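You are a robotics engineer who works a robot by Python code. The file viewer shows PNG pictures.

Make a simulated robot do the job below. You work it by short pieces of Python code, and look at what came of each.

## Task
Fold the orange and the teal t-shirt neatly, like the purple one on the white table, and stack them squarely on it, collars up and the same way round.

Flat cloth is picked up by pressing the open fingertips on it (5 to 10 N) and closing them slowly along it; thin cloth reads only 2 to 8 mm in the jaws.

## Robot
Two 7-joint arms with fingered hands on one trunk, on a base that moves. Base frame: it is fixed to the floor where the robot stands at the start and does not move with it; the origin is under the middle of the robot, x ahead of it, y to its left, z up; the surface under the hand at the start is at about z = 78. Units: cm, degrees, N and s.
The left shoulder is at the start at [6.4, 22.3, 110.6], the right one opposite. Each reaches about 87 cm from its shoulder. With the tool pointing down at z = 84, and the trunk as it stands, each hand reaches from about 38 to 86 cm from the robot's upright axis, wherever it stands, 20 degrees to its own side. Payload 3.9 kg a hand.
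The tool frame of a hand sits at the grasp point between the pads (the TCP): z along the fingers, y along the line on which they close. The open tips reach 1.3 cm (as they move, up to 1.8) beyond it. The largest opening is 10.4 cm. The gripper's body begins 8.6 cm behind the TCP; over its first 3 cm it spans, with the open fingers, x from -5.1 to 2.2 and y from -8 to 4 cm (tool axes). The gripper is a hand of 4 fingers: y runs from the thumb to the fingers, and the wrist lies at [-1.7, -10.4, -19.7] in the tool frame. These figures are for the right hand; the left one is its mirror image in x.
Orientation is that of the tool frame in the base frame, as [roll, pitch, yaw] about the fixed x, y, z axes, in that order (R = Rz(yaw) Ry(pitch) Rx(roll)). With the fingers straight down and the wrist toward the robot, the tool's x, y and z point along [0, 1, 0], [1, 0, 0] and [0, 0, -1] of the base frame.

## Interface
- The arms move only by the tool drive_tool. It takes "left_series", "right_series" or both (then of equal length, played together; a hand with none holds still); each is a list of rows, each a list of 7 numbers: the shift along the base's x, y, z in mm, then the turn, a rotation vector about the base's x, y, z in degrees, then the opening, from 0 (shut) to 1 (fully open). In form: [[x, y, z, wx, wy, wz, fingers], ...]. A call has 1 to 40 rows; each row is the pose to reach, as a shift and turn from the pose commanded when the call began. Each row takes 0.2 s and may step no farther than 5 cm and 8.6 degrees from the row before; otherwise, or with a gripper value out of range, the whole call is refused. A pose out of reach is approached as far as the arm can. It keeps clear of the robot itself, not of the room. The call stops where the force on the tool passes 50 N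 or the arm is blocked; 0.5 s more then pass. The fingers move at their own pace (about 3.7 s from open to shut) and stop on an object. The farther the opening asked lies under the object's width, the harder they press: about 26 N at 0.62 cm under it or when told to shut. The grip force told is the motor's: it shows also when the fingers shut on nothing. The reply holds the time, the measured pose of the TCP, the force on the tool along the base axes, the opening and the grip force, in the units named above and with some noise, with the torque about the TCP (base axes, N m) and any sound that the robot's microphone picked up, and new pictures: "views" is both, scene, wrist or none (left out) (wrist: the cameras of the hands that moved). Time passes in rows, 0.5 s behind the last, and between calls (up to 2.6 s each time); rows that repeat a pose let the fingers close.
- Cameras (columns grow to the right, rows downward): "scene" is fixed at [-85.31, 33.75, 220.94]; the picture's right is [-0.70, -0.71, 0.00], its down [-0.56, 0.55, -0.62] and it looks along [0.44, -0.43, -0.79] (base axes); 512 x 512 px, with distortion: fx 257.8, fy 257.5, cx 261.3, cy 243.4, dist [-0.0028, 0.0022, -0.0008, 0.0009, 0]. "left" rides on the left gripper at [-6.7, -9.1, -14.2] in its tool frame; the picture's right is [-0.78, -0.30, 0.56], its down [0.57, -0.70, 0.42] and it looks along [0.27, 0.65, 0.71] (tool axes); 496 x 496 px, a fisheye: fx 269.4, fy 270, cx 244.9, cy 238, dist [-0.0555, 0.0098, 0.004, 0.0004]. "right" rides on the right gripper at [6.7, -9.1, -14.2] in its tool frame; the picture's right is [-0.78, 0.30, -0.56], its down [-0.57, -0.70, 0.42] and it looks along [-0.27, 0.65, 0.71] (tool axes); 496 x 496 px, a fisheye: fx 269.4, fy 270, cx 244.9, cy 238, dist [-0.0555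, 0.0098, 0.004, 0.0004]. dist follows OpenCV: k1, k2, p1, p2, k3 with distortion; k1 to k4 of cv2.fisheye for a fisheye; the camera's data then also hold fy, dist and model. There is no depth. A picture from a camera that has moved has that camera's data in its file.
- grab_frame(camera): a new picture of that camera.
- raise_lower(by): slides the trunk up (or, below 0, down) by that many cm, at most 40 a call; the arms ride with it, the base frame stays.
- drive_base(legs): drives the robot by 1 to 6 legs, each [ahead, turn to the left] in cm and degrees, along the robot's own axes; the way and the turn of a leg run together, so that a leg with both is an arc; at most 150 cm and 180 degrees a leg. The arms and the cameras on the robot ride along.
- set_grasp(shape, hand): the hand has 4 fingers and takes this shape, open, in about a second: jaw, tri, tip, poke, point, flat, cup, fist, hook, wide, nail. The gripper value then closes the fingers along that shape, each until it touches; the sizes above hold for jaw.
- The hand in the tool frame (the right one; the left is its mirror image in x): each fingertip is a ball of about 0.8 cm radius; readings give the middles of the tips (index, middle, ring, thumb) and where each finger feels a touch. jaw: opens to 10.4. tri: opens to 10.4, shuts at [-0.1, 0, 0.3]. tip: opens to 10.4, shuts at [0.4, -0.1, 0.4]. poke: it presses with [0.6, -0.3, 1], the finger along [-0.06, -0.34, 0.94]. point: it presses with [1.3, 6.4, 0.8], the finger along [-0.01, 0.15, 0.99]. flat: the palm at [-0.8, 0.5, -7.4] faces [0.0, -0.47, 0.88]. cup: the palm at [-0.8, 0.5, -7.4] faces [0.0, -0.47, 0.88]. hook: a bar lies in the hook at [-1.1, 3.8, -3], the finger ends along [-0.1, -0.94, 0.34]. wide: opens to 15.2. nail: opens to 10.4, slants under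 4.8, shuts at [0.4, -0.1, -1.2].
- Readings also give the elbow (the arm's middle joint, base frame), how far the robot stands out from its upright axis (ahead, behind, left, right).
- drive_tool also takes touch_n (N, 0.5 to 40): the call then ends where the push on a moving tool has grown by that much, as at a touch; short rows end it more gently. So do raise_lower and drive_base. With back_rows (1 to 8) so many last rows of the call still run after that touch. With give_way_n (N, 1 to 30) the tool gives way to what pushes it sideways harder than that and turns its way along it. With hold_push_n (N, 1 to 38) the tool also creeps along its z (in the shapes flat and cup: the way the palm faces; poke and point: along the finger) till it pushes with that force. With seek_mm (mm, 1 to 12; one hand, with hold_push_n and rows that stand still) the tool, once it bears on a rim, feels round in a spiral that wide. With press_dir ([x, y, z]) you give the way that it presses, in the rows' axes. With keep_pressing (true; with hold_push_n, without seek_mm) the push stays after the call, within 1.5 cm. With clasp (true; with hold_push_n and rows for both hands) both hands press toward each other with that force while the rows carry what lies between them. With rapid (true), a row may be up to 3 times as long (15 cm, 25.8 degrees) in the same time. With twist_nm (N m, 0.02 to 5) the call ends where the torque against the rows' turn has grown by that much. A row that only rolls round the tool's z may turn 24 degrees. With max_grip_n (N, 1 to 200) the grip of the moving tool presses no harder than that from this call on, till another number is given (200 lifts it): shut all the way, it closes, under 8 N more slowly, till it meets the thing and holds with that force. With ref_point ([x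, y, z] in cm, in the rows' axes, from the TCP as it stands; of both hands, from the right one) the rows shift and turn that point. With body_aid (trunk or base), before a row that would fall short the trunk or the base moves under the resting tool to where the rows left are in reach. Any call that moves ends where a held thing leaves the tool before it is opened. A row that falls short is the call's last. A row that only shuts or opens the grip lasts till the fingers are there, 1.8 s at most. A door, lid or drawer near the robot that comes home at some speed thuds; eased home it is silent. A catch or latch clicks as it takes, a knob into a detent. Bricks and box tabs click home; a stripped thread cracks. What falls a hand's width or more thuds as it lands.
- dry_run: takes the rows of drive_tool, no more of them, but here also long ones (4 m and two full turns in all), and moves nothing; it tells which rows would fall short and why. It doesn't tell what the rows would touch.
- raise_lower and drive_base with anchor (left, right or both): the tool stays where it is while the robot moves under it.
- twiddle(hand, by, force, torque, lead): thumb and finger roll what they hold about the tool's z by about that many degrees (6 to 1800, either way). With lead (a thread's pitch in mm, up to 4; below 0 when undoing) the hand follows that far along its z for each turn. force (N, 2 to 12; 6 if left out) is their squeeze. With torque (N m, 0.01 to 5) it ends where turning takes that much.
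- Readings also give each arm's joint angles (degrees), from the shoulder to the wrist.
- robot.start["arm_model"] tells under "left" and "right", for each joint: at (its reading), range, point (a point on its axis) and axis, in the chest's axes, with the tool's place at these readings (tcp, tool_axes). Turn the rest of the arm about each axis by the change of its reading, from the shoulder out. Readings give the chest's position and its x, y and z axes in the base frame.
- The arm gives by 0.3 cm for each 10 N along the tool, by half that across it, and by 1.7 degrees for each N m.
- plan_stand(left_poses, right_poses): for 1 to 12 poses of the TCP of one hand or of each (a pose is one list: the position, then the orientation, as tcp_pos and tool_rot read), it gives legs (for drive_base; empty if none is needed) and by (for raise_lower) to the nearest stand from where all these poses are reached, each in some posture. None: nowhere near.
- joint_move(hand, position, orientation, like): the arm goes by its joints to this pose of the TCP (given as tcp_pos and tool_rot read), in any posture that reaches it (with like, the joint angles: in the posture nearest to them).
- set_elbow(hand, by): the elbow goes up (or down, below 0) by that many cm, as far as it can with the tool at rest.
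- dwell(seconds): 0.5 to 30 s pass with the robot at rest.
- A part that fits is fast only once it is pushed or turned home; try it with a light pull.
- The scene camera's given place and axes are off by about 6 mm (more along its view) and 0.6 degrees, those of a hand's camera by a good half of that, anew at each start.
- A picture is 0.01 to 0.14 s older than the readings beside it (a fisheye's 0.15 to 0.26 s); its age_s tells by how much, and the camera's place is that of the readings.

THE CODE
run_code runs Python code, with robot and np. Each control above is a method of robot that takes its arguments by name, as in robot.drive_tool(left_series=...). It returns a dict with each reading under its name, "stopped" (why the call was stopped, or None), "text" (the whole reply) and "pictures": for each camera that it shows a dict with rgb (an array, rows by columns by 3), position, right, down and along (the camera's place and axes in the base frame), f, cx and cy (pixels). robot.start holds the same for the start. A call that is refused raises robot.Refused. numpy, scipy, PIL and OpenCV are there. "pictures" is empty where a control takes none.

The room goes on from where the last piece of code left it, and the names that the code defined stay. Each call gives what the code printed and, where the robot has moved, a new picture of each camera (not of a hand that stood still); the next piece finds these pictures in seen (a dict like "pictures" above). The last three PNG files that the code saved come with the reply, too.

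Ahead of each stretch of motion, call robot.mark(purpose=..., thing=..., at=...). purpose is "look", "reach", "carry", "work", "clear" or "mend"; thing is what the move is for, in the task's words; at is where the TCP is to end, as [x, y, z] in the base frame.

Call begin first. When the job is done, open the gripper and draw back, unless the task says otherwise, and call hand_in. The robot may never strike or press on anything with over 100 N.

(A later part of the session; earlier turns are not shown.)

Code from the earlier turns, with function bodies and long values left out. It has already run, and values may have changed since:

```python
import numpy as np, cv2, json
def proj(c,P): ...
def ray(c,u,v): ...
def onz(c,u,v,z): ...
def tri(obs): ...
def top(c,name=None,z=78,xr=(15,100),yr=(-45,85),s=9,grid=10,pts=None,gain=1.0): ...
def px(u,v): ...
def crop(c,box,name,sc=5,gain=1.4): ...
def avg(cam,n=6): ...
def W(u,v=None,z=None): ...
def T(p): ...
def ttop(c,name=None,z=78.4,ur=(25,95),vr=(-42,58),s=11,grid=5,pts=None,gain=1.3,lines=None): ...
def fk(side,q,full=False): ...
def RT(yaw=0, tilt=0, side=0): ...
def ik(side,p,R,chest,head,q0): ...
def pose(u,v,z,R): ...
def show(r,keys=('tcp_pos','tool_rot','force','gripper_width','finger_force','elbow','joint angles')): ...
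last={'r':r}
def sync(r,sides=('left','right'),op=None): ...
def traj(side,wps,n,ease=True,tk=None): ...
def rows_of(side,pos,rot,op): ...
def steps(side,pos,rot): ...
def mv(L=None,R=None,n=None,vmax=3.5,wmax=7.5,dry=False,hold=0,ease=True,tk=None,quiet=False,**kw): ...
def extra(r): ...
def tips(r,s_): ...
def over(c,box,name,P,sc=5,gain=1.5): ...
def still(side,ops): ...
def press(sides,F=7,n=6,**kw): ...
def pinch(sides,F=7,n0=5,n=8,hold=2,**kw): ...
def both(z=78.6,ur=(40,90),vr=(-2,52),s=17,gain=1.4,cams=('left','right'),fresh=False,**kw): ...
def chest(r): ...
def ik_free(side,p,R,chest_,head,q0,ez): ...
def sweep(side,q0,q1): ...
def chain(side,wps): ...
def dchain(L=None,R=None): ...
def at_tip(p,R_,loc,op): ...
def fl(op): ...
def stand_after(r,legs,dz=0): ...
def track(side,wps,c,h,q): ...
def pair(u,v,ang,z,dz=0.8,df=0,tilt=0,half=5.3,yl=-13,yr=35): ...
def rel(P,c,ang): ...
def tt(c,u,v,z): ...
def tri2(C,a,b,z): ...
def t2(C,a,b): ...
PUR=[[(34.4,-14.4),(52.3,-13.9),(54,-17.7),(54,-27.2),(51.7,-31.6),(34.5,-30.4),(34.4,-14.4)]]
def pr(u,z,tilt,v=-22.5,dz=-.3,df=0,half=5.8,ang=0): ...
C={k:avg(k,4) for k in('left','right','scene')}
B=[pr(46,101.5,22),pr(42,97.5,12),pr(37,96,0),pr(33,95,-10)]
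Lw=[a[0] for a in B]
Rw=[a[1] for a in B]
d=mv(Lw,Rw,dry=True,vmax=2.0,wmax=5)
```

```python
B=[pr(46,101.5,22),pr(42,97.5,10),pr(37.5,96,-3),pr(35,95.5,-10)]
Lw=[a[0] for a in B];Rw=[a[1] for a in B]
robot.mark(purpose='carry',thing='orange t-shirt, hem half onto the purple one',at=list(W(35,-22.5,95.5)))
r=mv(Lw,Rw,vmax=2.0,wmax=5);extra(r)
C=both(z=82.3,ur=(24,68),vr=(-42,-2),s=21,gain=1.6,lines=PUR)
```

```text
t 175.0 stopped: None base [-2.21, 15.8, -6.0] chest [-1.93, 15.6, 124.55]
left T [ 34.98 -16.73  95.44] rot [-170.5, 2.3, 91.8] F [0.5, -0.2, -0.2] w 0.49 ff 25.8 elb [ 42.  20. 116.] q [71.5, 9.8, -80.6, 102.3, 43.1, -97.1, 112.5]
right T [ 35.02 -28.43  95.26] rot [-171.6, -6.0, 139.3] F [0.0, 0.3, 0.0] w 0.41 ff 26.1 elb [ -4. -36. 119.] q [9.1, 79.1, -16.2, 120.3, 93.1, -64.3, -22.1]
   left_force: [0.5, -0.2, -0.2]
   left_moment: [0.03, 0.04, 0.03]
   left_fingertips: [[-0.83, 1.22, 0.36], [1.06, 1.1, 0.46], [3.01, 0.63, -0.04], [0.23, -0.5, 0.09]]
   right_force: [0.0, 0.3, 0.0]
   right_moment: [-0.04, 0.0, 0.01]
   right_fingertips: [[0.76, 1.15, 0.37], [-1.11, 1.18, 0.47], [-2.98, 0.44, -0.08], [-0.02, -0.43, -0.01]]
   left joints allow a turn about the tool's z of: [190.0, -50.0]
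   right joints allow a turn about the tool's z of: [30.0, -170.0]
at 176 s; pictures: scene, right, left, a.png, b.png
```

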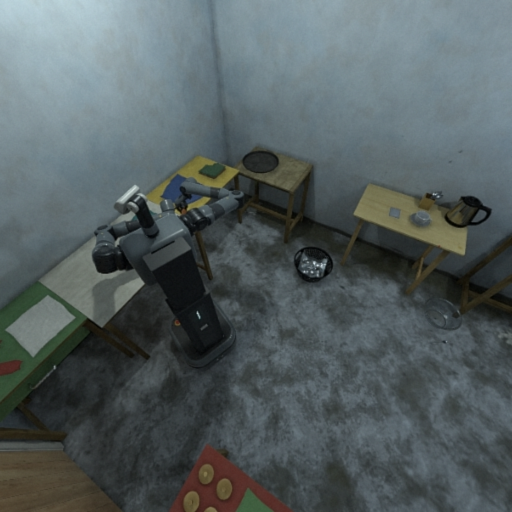

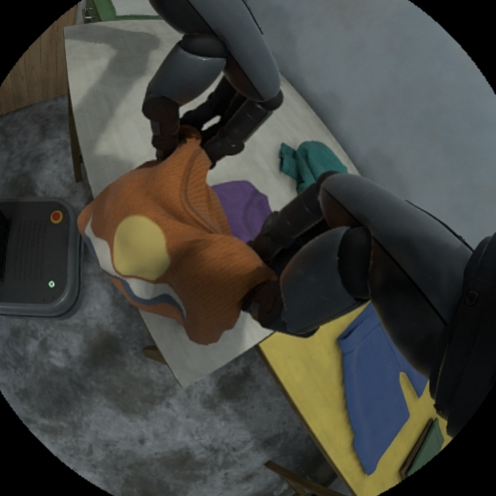

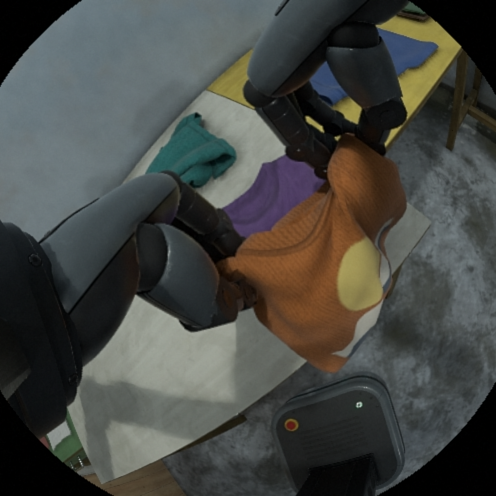

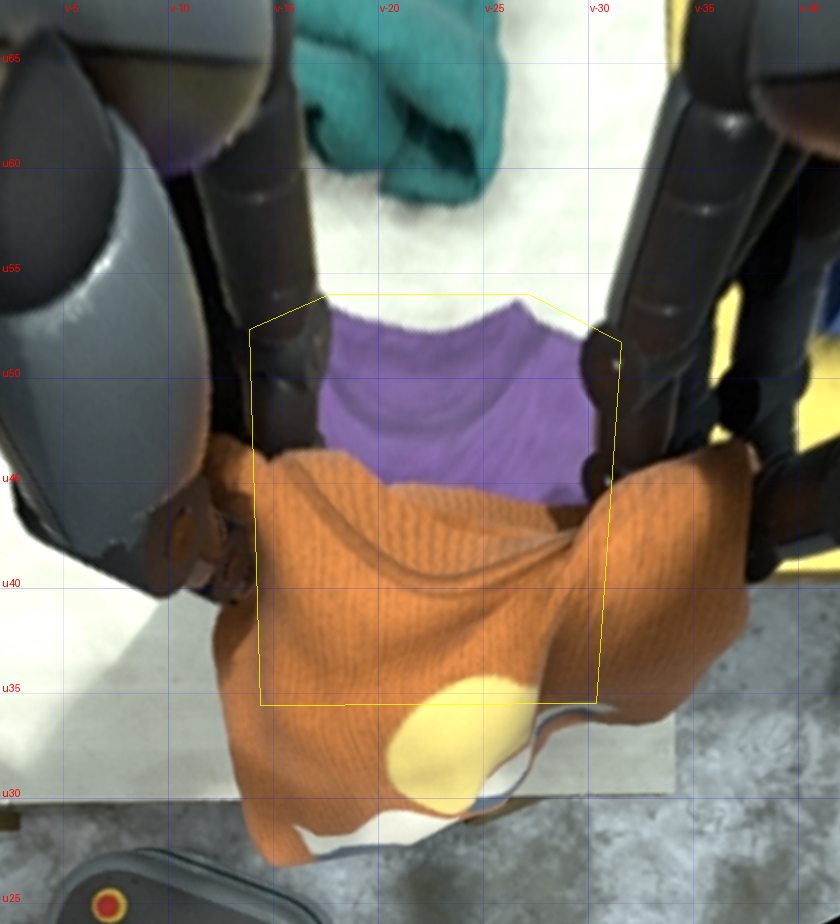

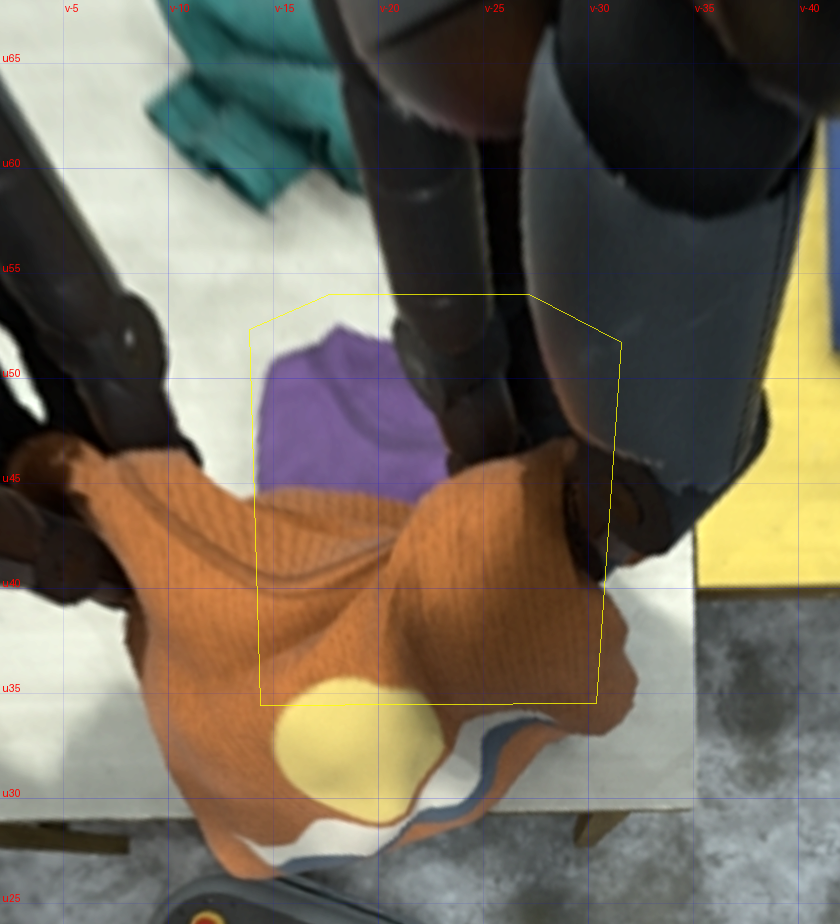

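```python
for nm,a,b in [('whiteL',(330,356),(91,220)),('sunbot',(370,300),(120,262))]: print(nm,t2(C,a,b))
for u_,z_,t_ in [(29,92,-20),(26,90,-25),(23,88,-30)]:
    B=[pr((35+u_)/2,(95.5+z_)/2+1,(t_-10)/2),pr(u_,z_,t_)]
    print(u_,z_);dchain([a[0] for a in B],[a[1] for a in B])
over(avg('scene',4),(140,175,220,245),'c.png',[W(35,-17,95),W(35,-28,95),W(45,-22,83)],12,2)
```

```text
whiteL (array([ 28. , -16.8,  88.2]), np.float64(3.0))
sunbot (array([ 28.9, -22.3,  90.7]), np.float64(2.7))
29 92
['every row is in reach']
26 90
['every row is in reach']
23 88
['every row is in reach']
at 176 s; pictures: scene, c.png
```

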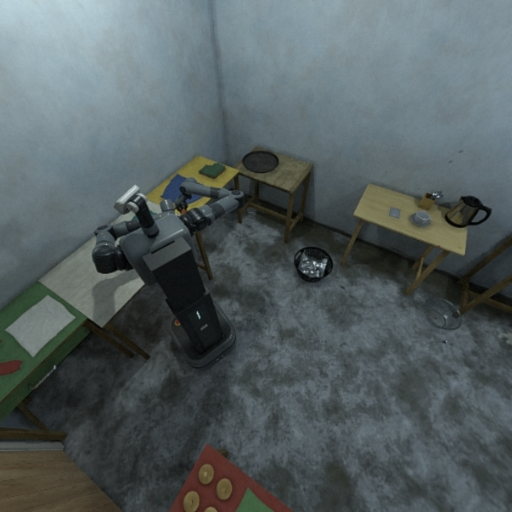

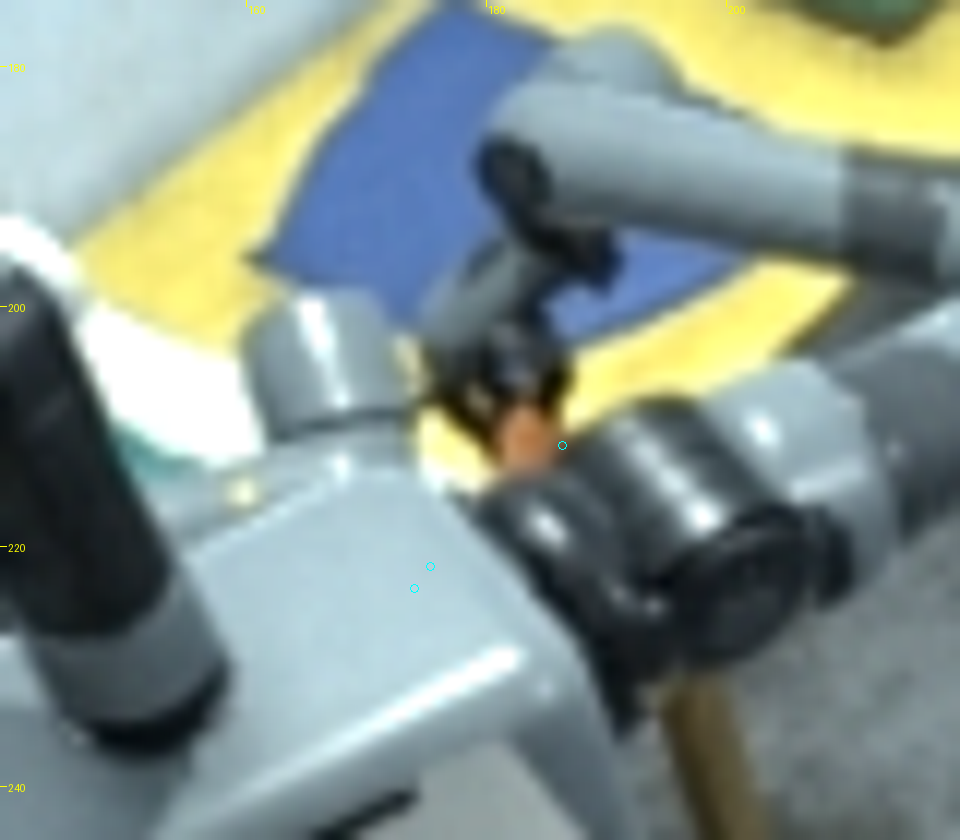

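```python
robot.mark(purpose='mend',thing='orange t-shirt, back to the free table',at=list(W(42,12,82)))
B=[pr(37,102,5),pr(42,109,20,v=-14,ang=-8),pr(48,110,25,v=-5,ang=-18)]
Lw=[a[0] for a in B];Rw=[a[1] for a in B]
d=mv(Lw,Rw,dry=True,vmax=3)
if 'every row' in d['text']:
    r=mv(Lw,Rw,vmax=3)
    r=robot.drive_base(legs=[[12,21]]);last['r']=r;sync(r);show(r);print(T(np.array(r['chest position'])))
    C={k:avg(k,4) for k in('left','right','scene')}
    u,v=proj(C['scene'],(np.array(r['left_tcp_pos'])+r['right_tcp_pos'])/2).astype(int)
    crop(C['scene'],(u-40,v-30,u+40,v+50),'c.png',12,2)
```

```text
rows 19 [[3.0, 3.4], [2.8, 3.4]] every row is in reach
left fingertips at the last pose, as now bent (base frame): [[48.9, 12.2, 110.0], [49.3, 14.0, 110.1], [49.2, 16.0, 110.5], [47.6, 13.6, 109.7]]
right fingertips at the last pose, as now bent (base frame): [[48.0, 2.9, 109.5], [48.9, 1.3, 110.0], [49.2, -0.6, 110.6], [47.1, 1.4, 109.6]]
t 181.2 stopped: None base [-2.21, 15.8, -6.0] chest [-1.96, 15.61, 124.57]
left T [ 49.74   0.62 109.9 ] rot [155.3, -5.6, 75.1] F [0.1, -0.4, -0.4] w 0.49 ff 25.9 elb [ 45.  42. 132.] q [91.3, 63.7, -99.7, 143.2, 17.9, -80.6, 104.8]
right T [ 46.1  -10.57 109.75] rot [159.2, 14.0, 119.2] F [-0.1, 0.1, -0.4] w 0.41 ff 25.7 elb [  7. -18.  98.] q [13.1, 18.5, -23.1, 141.6, 13.3, -84.9, 0.5]
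t 183.6 stopped: None base [10.21, 16.56, 15.2] chest [10.14, 16.56, 124.57]
left T [ 63.89  16.5  109.92] rot [155.3, -5.6, 96.3] F [0.2, -0.3, -0.3] w 0.49 ff 25.5 elb [ 45.  53. 132.] q [91.2, 63.5, -99.6, 143.1, 17.9, -80.7, 104.8]
right T [ 64.59   4.89 109.76] rot [159.2, 14.0, 140.3] F [-0.1, 0.0, -0.4] w 0.38 ff 25.9 elb [ 31. -16.  98.] q [13.1, 18.5, -23.1, 141.5, 13.3, -84.8, 0.5]
[ 14.0571725   13.39586135 124.57      ]
at 186 s; pictures: scene, right, left, c.png
```

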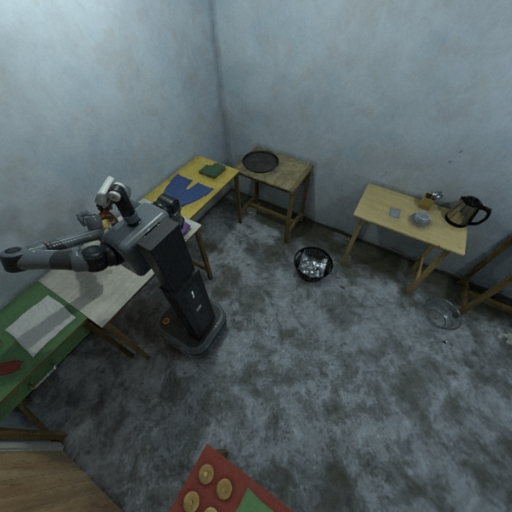

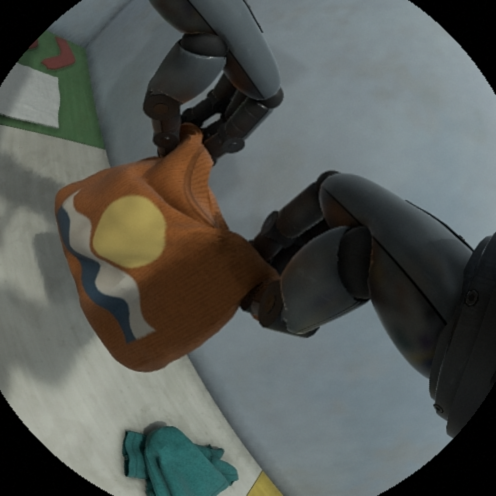

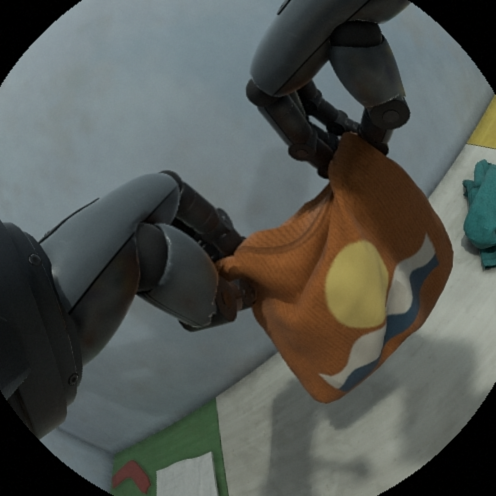

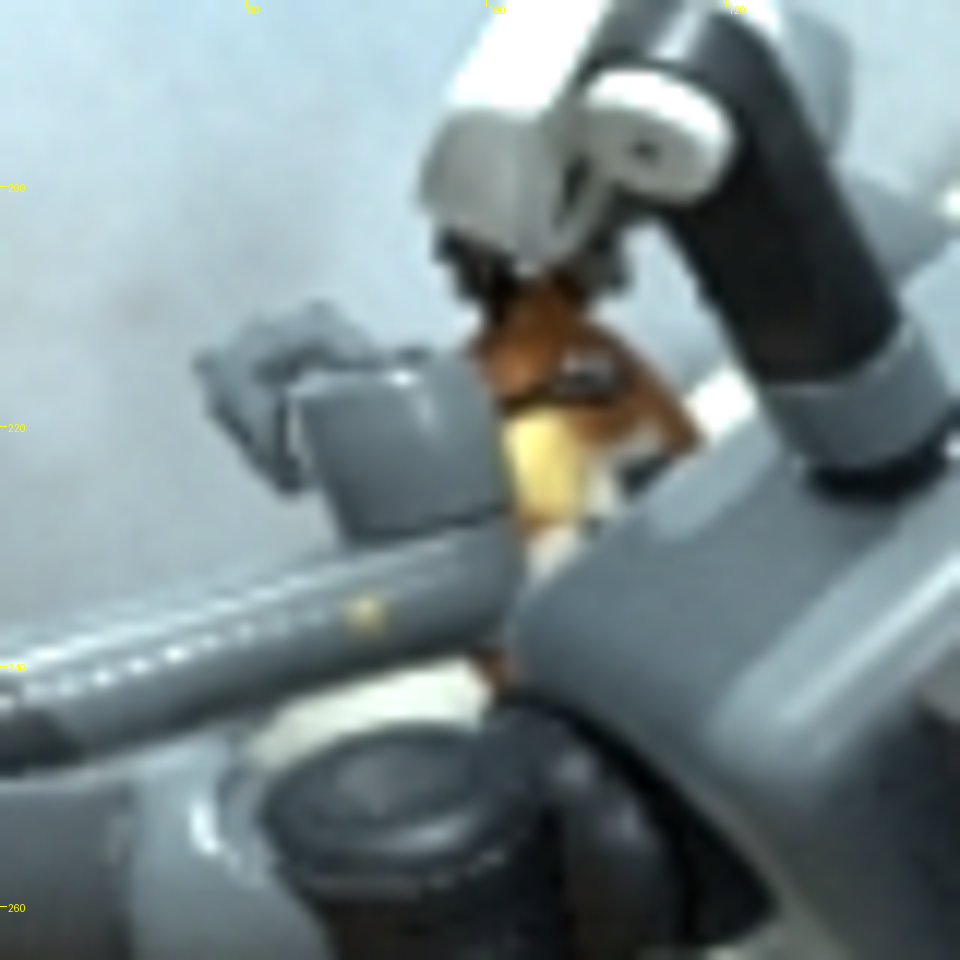

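```python
B=[pr(68,102,25,v=12),pr(65,94,25,v=13),pr(56,88.5,25,v=13),pr(46,85,22,v=13)]
Lw=[a[0] for a in B];Rw=[a[1] for a in B]
d=mv(Lw,Rw,dry=True,vmax=2.8)
if 'every row' in d['text']:
    r=mv(Lw,Rw,vmax=2.8)
    C=both(z=79,ur=(38,90),vr=(-10,36),s=19,gain=1.6)
```

```text
rows 21 [[2.7, 0.7], [2.7, 0.6]] every row is in reach
left fingertips at the last pose, as now bent (base frame): [[40.9, 29.3, 85.0], [40.7, 31.2, 85.1], [40.0, 33.0, 85.4], [39.2, 30.3, 84.8]]
right fingertips at the last pose, as now bent (base frame): [[42.8, 20.3, 84.4], [44.2, 19.0, 84.8], [45.1, 17.3, 85.4], [42.5, 18.6, 84.6]]
t 190.7 stopped: None base [10.21, 16.56, 15.2] chest [10.23, 16.6, 124.52]
left T [46.   18.81 85.04] rot [158.4, -4.7, 92.8] F [0.5, -0.1, 0.2] w 0.49 ff 26.2 elb [ 42.  53. 112.] q [51.0, 47.0, -124.4, 131.1, -33.7, -94.0, 116.5]
right T [46.02  7.28 84.7 ] rot [161.5, 12.3, 137.9] F [-0.2, 0.2, -0.3] w 0.38 ff 26.0 elb [  1. -15. 104.] q [-45.1, 21.1, -44.8, 132.8, -30.4, -30.1, 5.3]
at 191 s; pictures: scene, right, left, a.png, b.png
```

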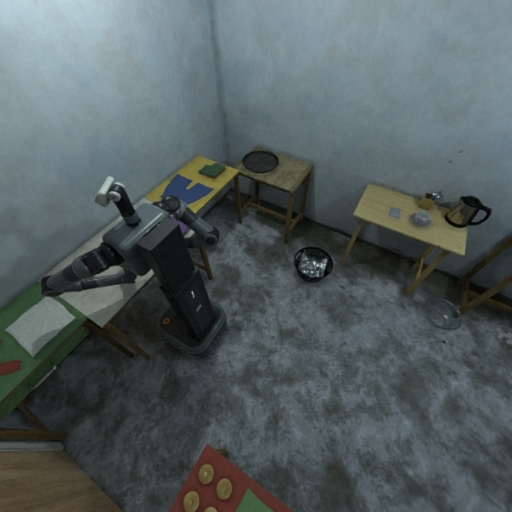

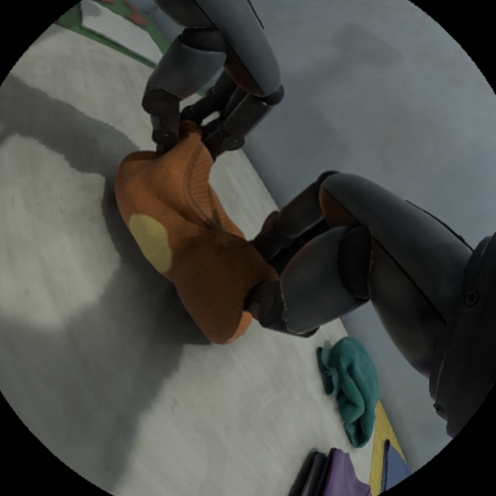

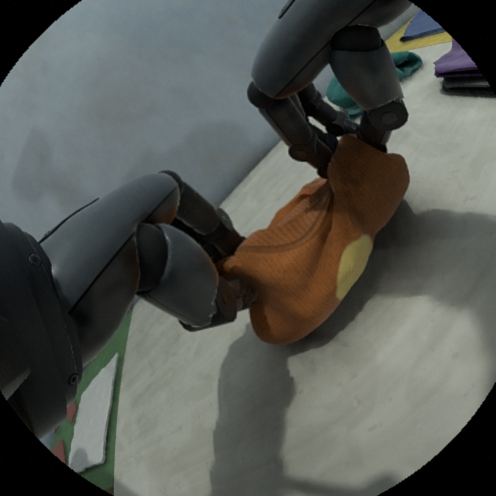

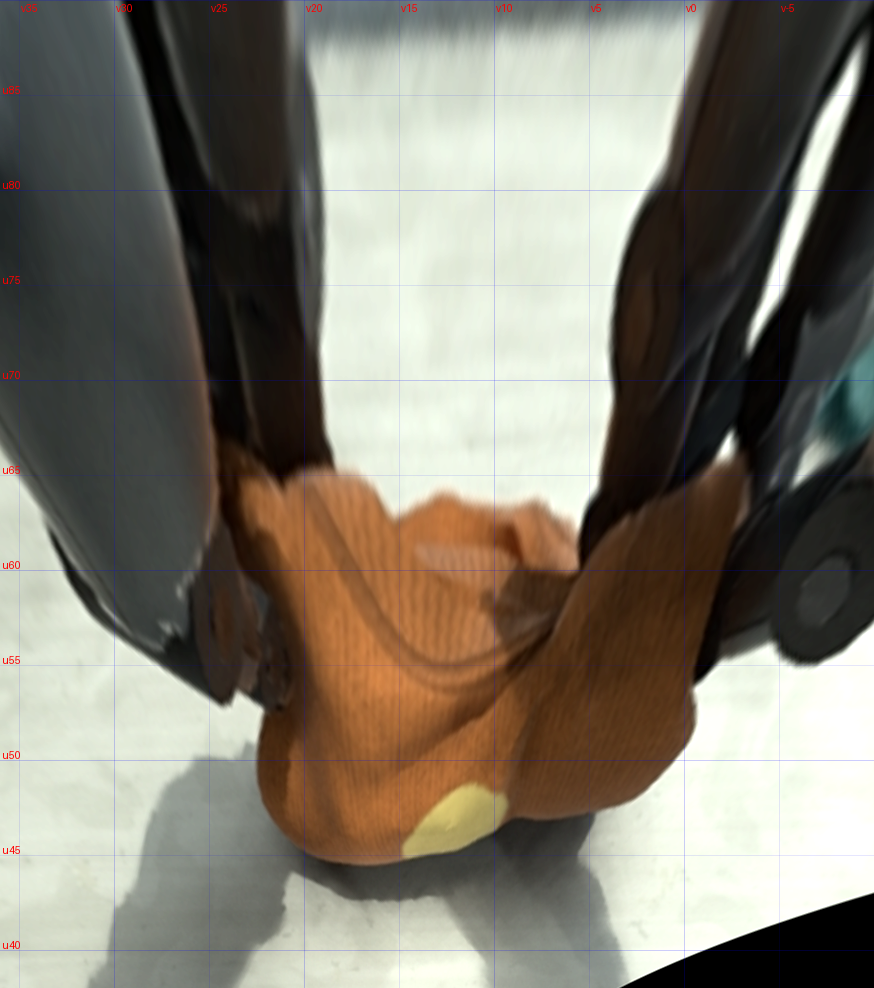

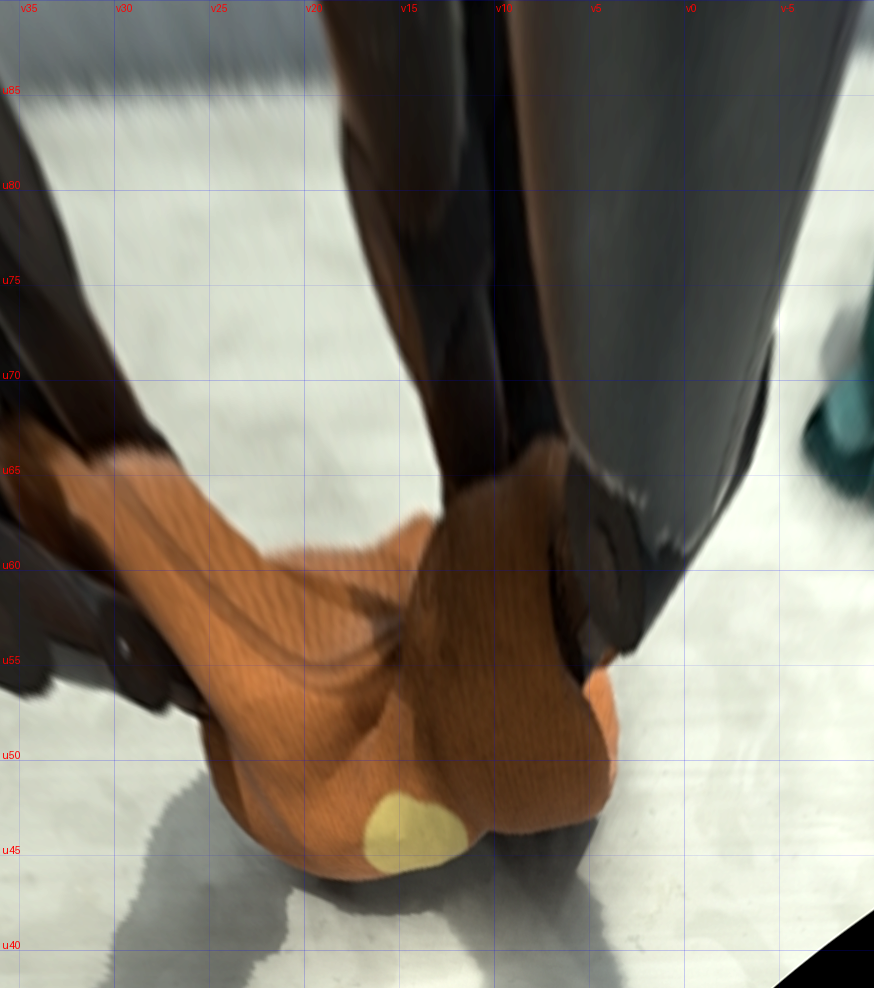

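```python
a=pr(42.5,83.5,28,v=13)
Lw=[a[0],(a[0][0],a[0][1]+.3,a[0][2]+.3,None,5),(43,21,89,RT(-13,15),6),(47,25,97,RT(-15,-12),6)]
Rw=[a[1],(a[1][0],a[1][1]-.3,a[1][2]+.3,None,5),(43,5,89,RT(33,15),6),(47,1,97,RT(25,-12),6)]
d=mv(Lw,Rw,dry=True,n=24,tk=[0,.15,.55,.75,1],ease=False)
if 'every row' in d['text']:
    r=mv(Lw,Rw,n=24,tk=[0,.15,.55,.75,1],ease=False)
    C=both(z=80,ur=(32,72),vr=(-7,33),s=24,gain=1.7)
```

```text
rows 24 [[1.9, 4.5], [1.9, 4.7]] left hand would fall short: row 18, 19, 20, 21, 22, 23, 24 (row 18: the arm would meet the robot's body; short by 1.4 cm and 3.0 degrees; another posture of the arm reaches the last pose; with body_aid the robot looks for a place from which the rows are in reach)
right hand would fall short: row 18, 19, 20, 21, 22, 23, 24 (row 18: joint 4 at its end (1 is at the shoulder); short by 0.6 cm and 1.0 degrees; another posture of the arm reaches the last pose; with body_aid the robot looks for a place from which the rows are in reach)
left fingertips at the last pose, as now bent (base frame): [[40.1, 35.5, 96.3], [40.0, 37.4, 96.4], [39.5, 39.3, 96.9], [38.5, 36.6, 97.1]]
right fingertips at the last pose, as now bent (base frame): [[45.4, 14.4, 96.3], [46.7, 13.0, 96.3], [47.5, 11.2, 96.8], [45.0, 12.9, 97.0]]
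at 191 s; pictures: scene
```

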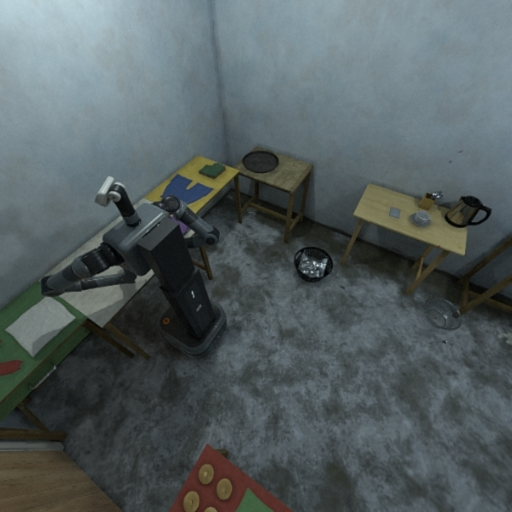

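```python
Lw=[a[0],(a[0][0],a[0][1]+.3,a[0][2]+.3,None,5),(45,21,88,RT(-13,10),6),(53,24,96,RT(-20,-18),6)]
Rw=[a[1],(a[1][0],a[1][1]-.3,a[1][2]+.3,None,5),(45,5,88,RT(30,10),6),(53,2,96,RT(20,-18),6)]
d=mv(Lw,Rw,dry=True,n=24,tk=[0,.15,.52,.72,1],ease=False)
if 'every row' in d['text']:
    r=mv(Lw,Rw,n=24,tk=[0,.15,.52,.72,1],ease=False)
    C=both(z=80,ur=(32,72),vr=(-7,33),s=24,gain=1.7)
```

```text
rows 24 [[2.1, 4.3], [2.1, 4.4]] left hand would fall short: row 19, 20, 21, 22, 23, 24 (row 19: the arm would meet the robot's body; short by 0.7 cm and 2.0 degrees; another posture of the arm reaches the last pose; with body_aid the robot looks for a place from which the rows are in reach)
right hand would fall short: row 18, 19, 20, 21, 22, 23, 24 (row 18: joint 4 at its end (1 is at the shoulder); short by 1.3 cm and 4.0 degrees; another posture of the arm reaches the last pose; with body_aid the robot looks for a place from which the rows are in reach)
left fingertips at the last pose, as now bent (base frame): [[46.0, 36.0, 95.2], [46.1, 37.9, 95.3], [45.8, 39.8, 95.8], [44.6, 37.2, 96.1]]
right fingertips at the last pose, as now bent (base frame): [[51.0, 16.9, 95.2], [52.1, 15.3, 95.2], [52.8, 13.5, 95.8], [50.5, 15.4, 96.0]]
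at 191 s; pictures: scene
```

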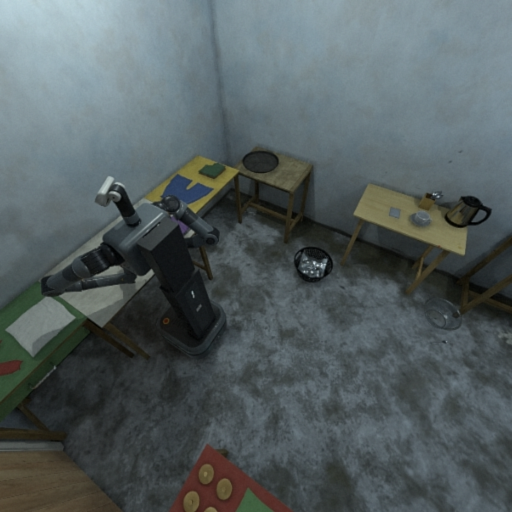

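```python
opts=[([(48.5,22,87.5,RT(-13,15),6),(56,24,94,RT(-15,-12),6)],[(48.5,5,87.5,RT(28,15),6),(56,3,94,RT(10,-12),6)]),
      ([(49,23,87.5,RT(-5,18),6),(58,25,94,RT(-5,-5),6)],[(49,6,87.5,RT(20,18),6),(58,4,94,RT(0,-5),6)])]
for l2,r2 in opts:
    Lw=[a[0],(a[0][0],a[0][1]+.3,a[0][2]+.3,None,5)]+l2;Rw=[a[1],(a[1][0],a[1][1]-.3,a[1][2]+.3,None,5)]+r2
    d=mv(Lw,Rw,dry=True,n=24,tk=[0,.15,.52,.72,1],ease=False)
    if 'every row' in d['text']:
        r=mv(Lw,Rw,n=24,tk=[0,.15,.52,.72,1],ease=False)
        C=both(z=80,ur=(32,72),vr=(-7,33),s=24,gain=1.7);break
```

```text
rows 24 [[2.1, 4.0], [2.0, 4.8]] every row is in reach
left fingertips at the last pose, as now bent (base frame): [[49.1, 36.8, 93.3], [49.0, 38.7, 93.4], [48.5, 40.6, 93.9], [47.5, 37.9, 94.1]]
right fingertips at the last pose, as now bent (base frame): [[53.9, 18.5, 93.3], [54.7, 16.8, 93.3], [55.1, 14.9, 93.8], [53.1, 17.2, 94.0]]
t 198.9 stopped: None base [10.21, 16.56, 15.2] chest [10.18, 16.59, 124.56]
left T [56.05 24.05 93.99] rot [-168.2, 0.0, 90.0] F [0.1, -0.1, 0.0] w 5.83 ff 0.0 elb [ 42.  55. 135.] q [101.5, 69.5, -126.8, 141.1, 38.9, -48.3, 96.9]
right T [56.06  3.02 93.93] rot [-168.1, -0.2, 115.2] F [-0.2, 0.6, 0.3] w 5.74 ff 0.1 elb [ 25. -14.  96.] q [2.2, 13.6, -31.9, 133.0, 2.4, -104.5, 26.7]
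at 199 s; pictures: scene, right, left, a.png, b.png
```

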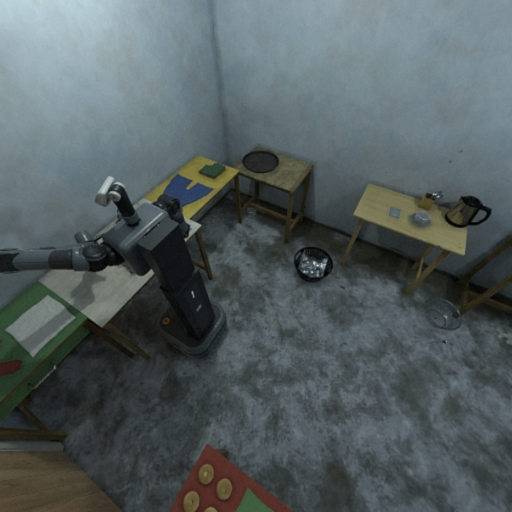

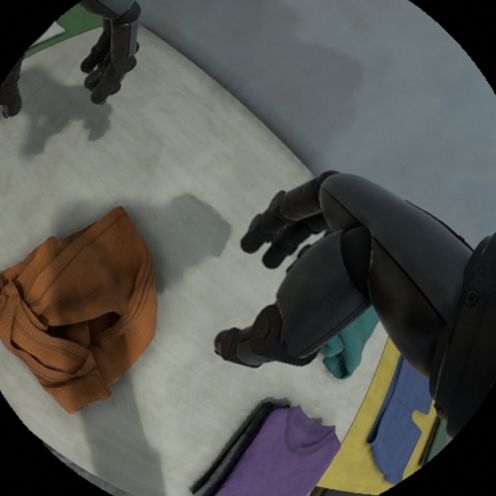

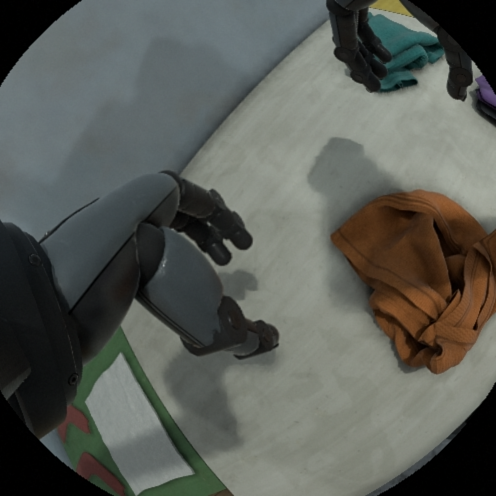

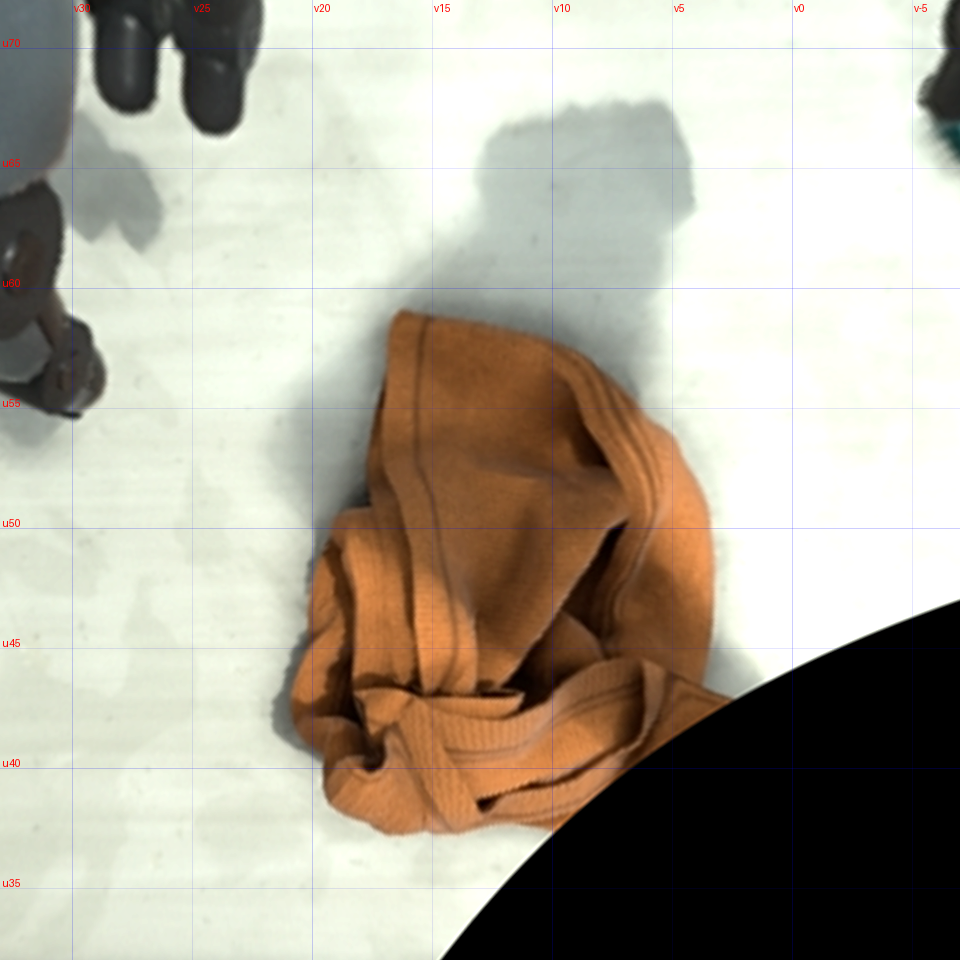

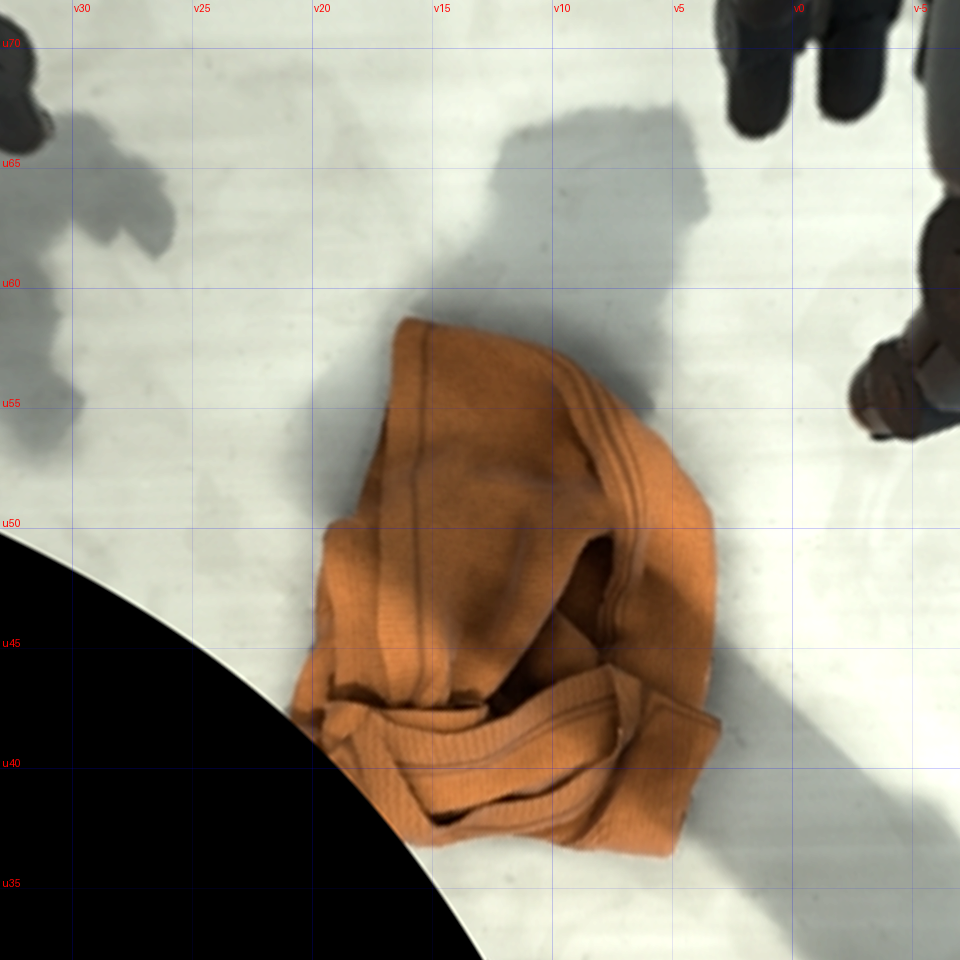

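```python
print(tri2(C,(59,16.3),(58.8,16.1),80),tri2(C,(50.4,7),(49.7,7.8),80),tri2(C,(38.3,13),(37.7,15),80))
crop(C['right'],(0,195,170,420),'c.png',4.5,2)
Rw=[(56.5,9,88,RT(55,-6),3.2),(57,13.9,83,RT(88),3.2)];Lw=[(58,30,95,RT(-30,-15),4),(58,36,95,RT(-40,-12),3.2)]
d=mv(Lw,Rw,dry=True)
dchain([Lw[1]]*5,[Rw[0],(57,13.9,79.3,RT(88)),(60,12,88,RT(70)),(68,6,90,RT(35)),(74,2,84,RT(10))])
```

```text
(array([59.1, 16.2, 79.5]), np.float64(0.7)) (array([50. ,  7.9, 82.3]), np.float64(2.5)) (array([39.8, 14. , 84.8]), np.float64(1.6))
rows 16 [[1.0, 2.4], [1.3, 7.2]] every row is in reach
left fingertips at the last pose, as now bent (base frame): [[49.6, 47.3, 93.8], [50.5, 49.2, 93.8], [51.6, 51.2, 94.2], [43.4, 51.4, 95.5]]
right fingertips at the last pose, as now bent (base frame): [[49.7, 31.6, 82.6], [51.8, 32.0, 82.5], [53.9, 32.6, 82.9], [52.4, 24.5, 82.6]]
['every row is in reach']
at 199 s; pictures: scene, c.png
```

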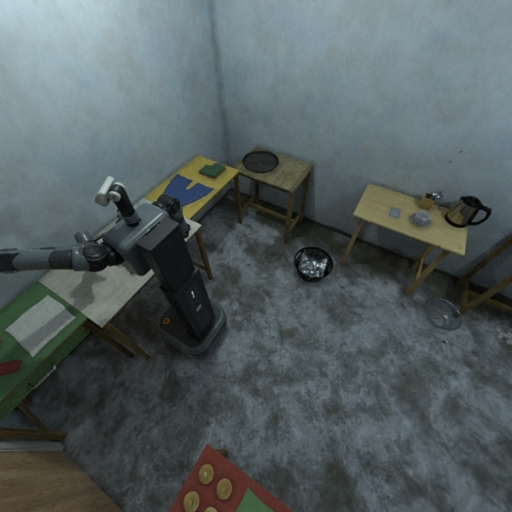

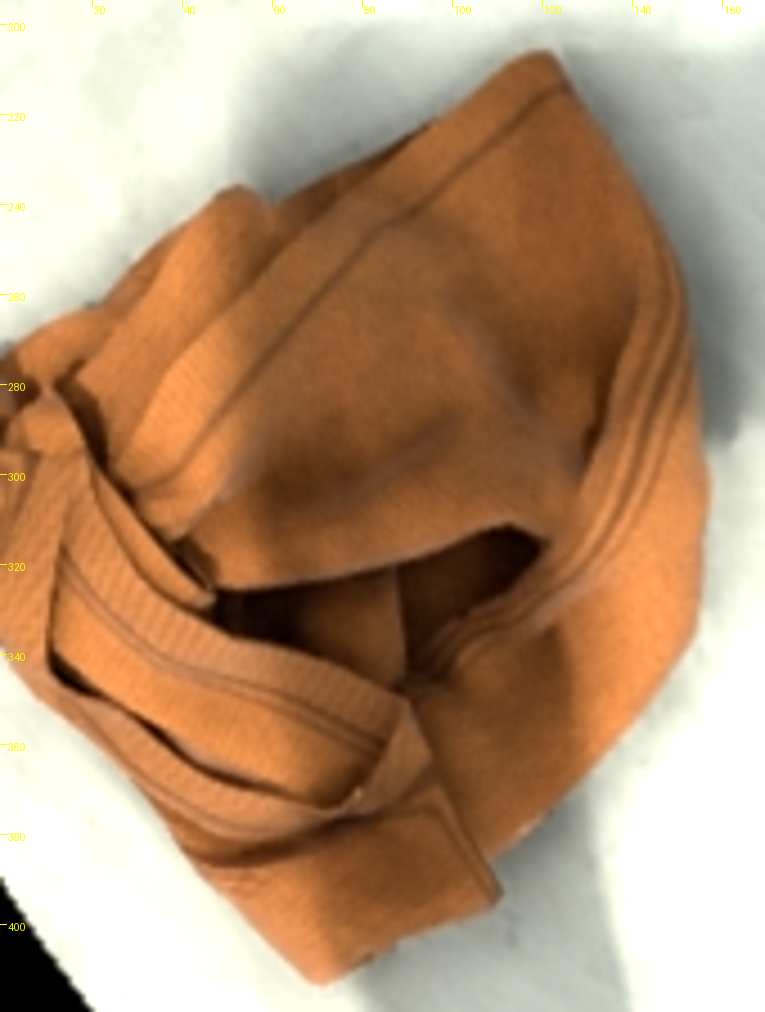

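```python
robot.mark(purpose='mend',thing='orange t-shirt, free hem corner',at=list(W(57,13.9,79.3)))
Rw=[(56.5,9,88,RT(55,-6),3.2),(57,13.8,83,RT(88),3.2),(57,13.8,80.6,RT(88),3.2)];Lw=[(58,30,95,RT(-35,-15),4),(58,34,95,RT(-48,-12),3.2),(58,34.5,95,RT(-50,-12),3.2)]
r=mv(Lw,Rw,tk=[0,.45,.85,1],quiet=True)
r=pinch(('right',),7,n0=6,n=8);show(r);extra(r)
```

```text
t 208.4 stopped: None base [10.21, 16.56, 15.2] chest [10.14, 16.59, 124.66]
left T [58.   34.59 94.95] rot [-168.2, -0.1, 55.0] F [0.0, 0.0, 0.2] w 3.33 ff 0.0 elb [ 34.  61. 135.] q [98.3, 90.8, -122.7, 136.6, 72.7, -31.8, 17.7]
right T [57.09 14.01 79.08] rot [179.7, 0.1, -167.1] F [-1.0, 0.0, 7.0] w 0.72 ff 26.2 elb [ 30. -18.  98.] q [12.4, 22.2, -40.6, 105.9, 49.5, -70.8, -42.3]
   left_force: [0.0, 0.0, 0.2]
   left_mean force: [-0.03, -0.15, 0.08]
   left_moment: [0.02, 0.0, 0.01]
   left_fingertips: [[-0.87, 2.39, 0.44], [1.08, 2.43, 0.31], [3.21, 2.42, 0.1], [-0.01, -2.49, 0.35]]
   right_force: [-1.0, 0.0, 7.0]
   right_mean force: [-0.05, 0.3, 5.25]
   right_moment: [0.03, 0.0, -0.01]
   right_fingertips: [[0.86, 1.05, 0.36], [-1.07, 1.0, 0.21], [-2.99, 0.78, 0.09], [0.05, -0.13, -0.01]]
   right joints allow a turn about the tool's z of: [80.0, -180.0]
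at 208 s; pictures: scene, right, left
```

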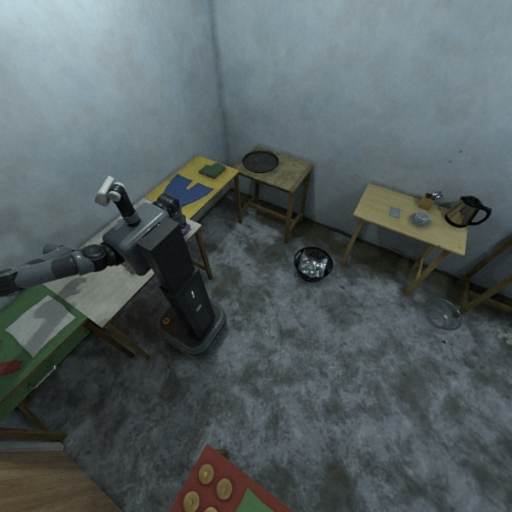

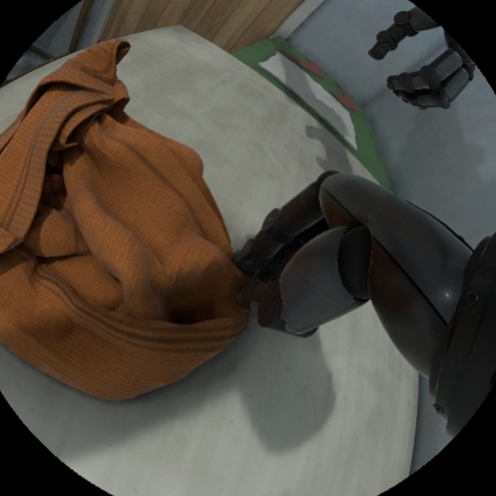

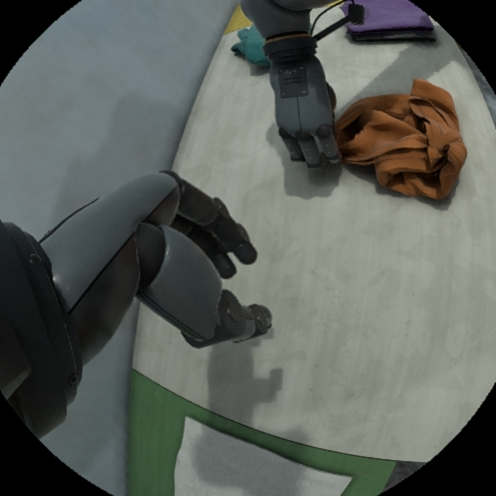

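```python
Rw=[(59,13.5,86,RT(78)),(65,11,90,RT(50)),(72,9,88,RT(20))]
d=mv(None,Rw,dry=True,vmax=2.6)
if 'every row' in d['text']:
    r=mv(None,Rw,vmax=2.6);extra(r)
    C=both(z=80,ur=(32,80),vr=(-10,34),s=21,gain=1.7)
```

```text
rows 15 [[2.2, 7.1]] every row is in reach
right fingertips at the last pose, as now bent (base frame): [[67.7, 28.4, 87.3], [68.8, 26.8, 87.3], [69.6, 25.1, 87.6], [67.1, 27.0, 87.6]]
t 211.9 stopped: None base [10.21, 16.56, 15.2] chest [10.18, 16.63, 124.55]
left T [58.05 34.61 94.93] rot [-168.2, -0.1, 55.0] F [0.1, -0.1, -0.1] w 3.33 ff 0.1 elb [ 34.  61. 135.] q [98.5, 90.9, -122.6, 136.7, 72.9, -31.9, 17.5]
right T [71.96  8.96 87.68] rot [-179.8, 0.0, 124.9] F [-0.5, 0.3, -0.1] w 0.58 ff 26.7 elb [ 34. -13.  98.] q [18.7, 12.7, -32.5, 100.4, 8.3, -73.3, 21.8]
   left_force: [0.1, -0.1, -0.1]
   left_moment: [0.01, 0.01, -0.01]
   left_fingertips: [[-0.87, 2.39, 0.44], [1.08, 2.43, 0.31], [3.21, 2.42, 0.1], [-0.01, -2.49, 0.35]]
   right_force: [-0.5, 0.3, -0.1]
   right_moment: [-0.02, -0.04, 0.0]
   right_fingertips: [[0.86, 1.05, 0.36], [-1.15, 0.98, 0.3], [-3.05, 0.71, 0.05], [-0.03, -0.04, -0.1]]
   right joints allow a turn about the tool's z of: [60.0, -140.0]
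at 212 s; pictures: scene, right, a.png, b.png
```

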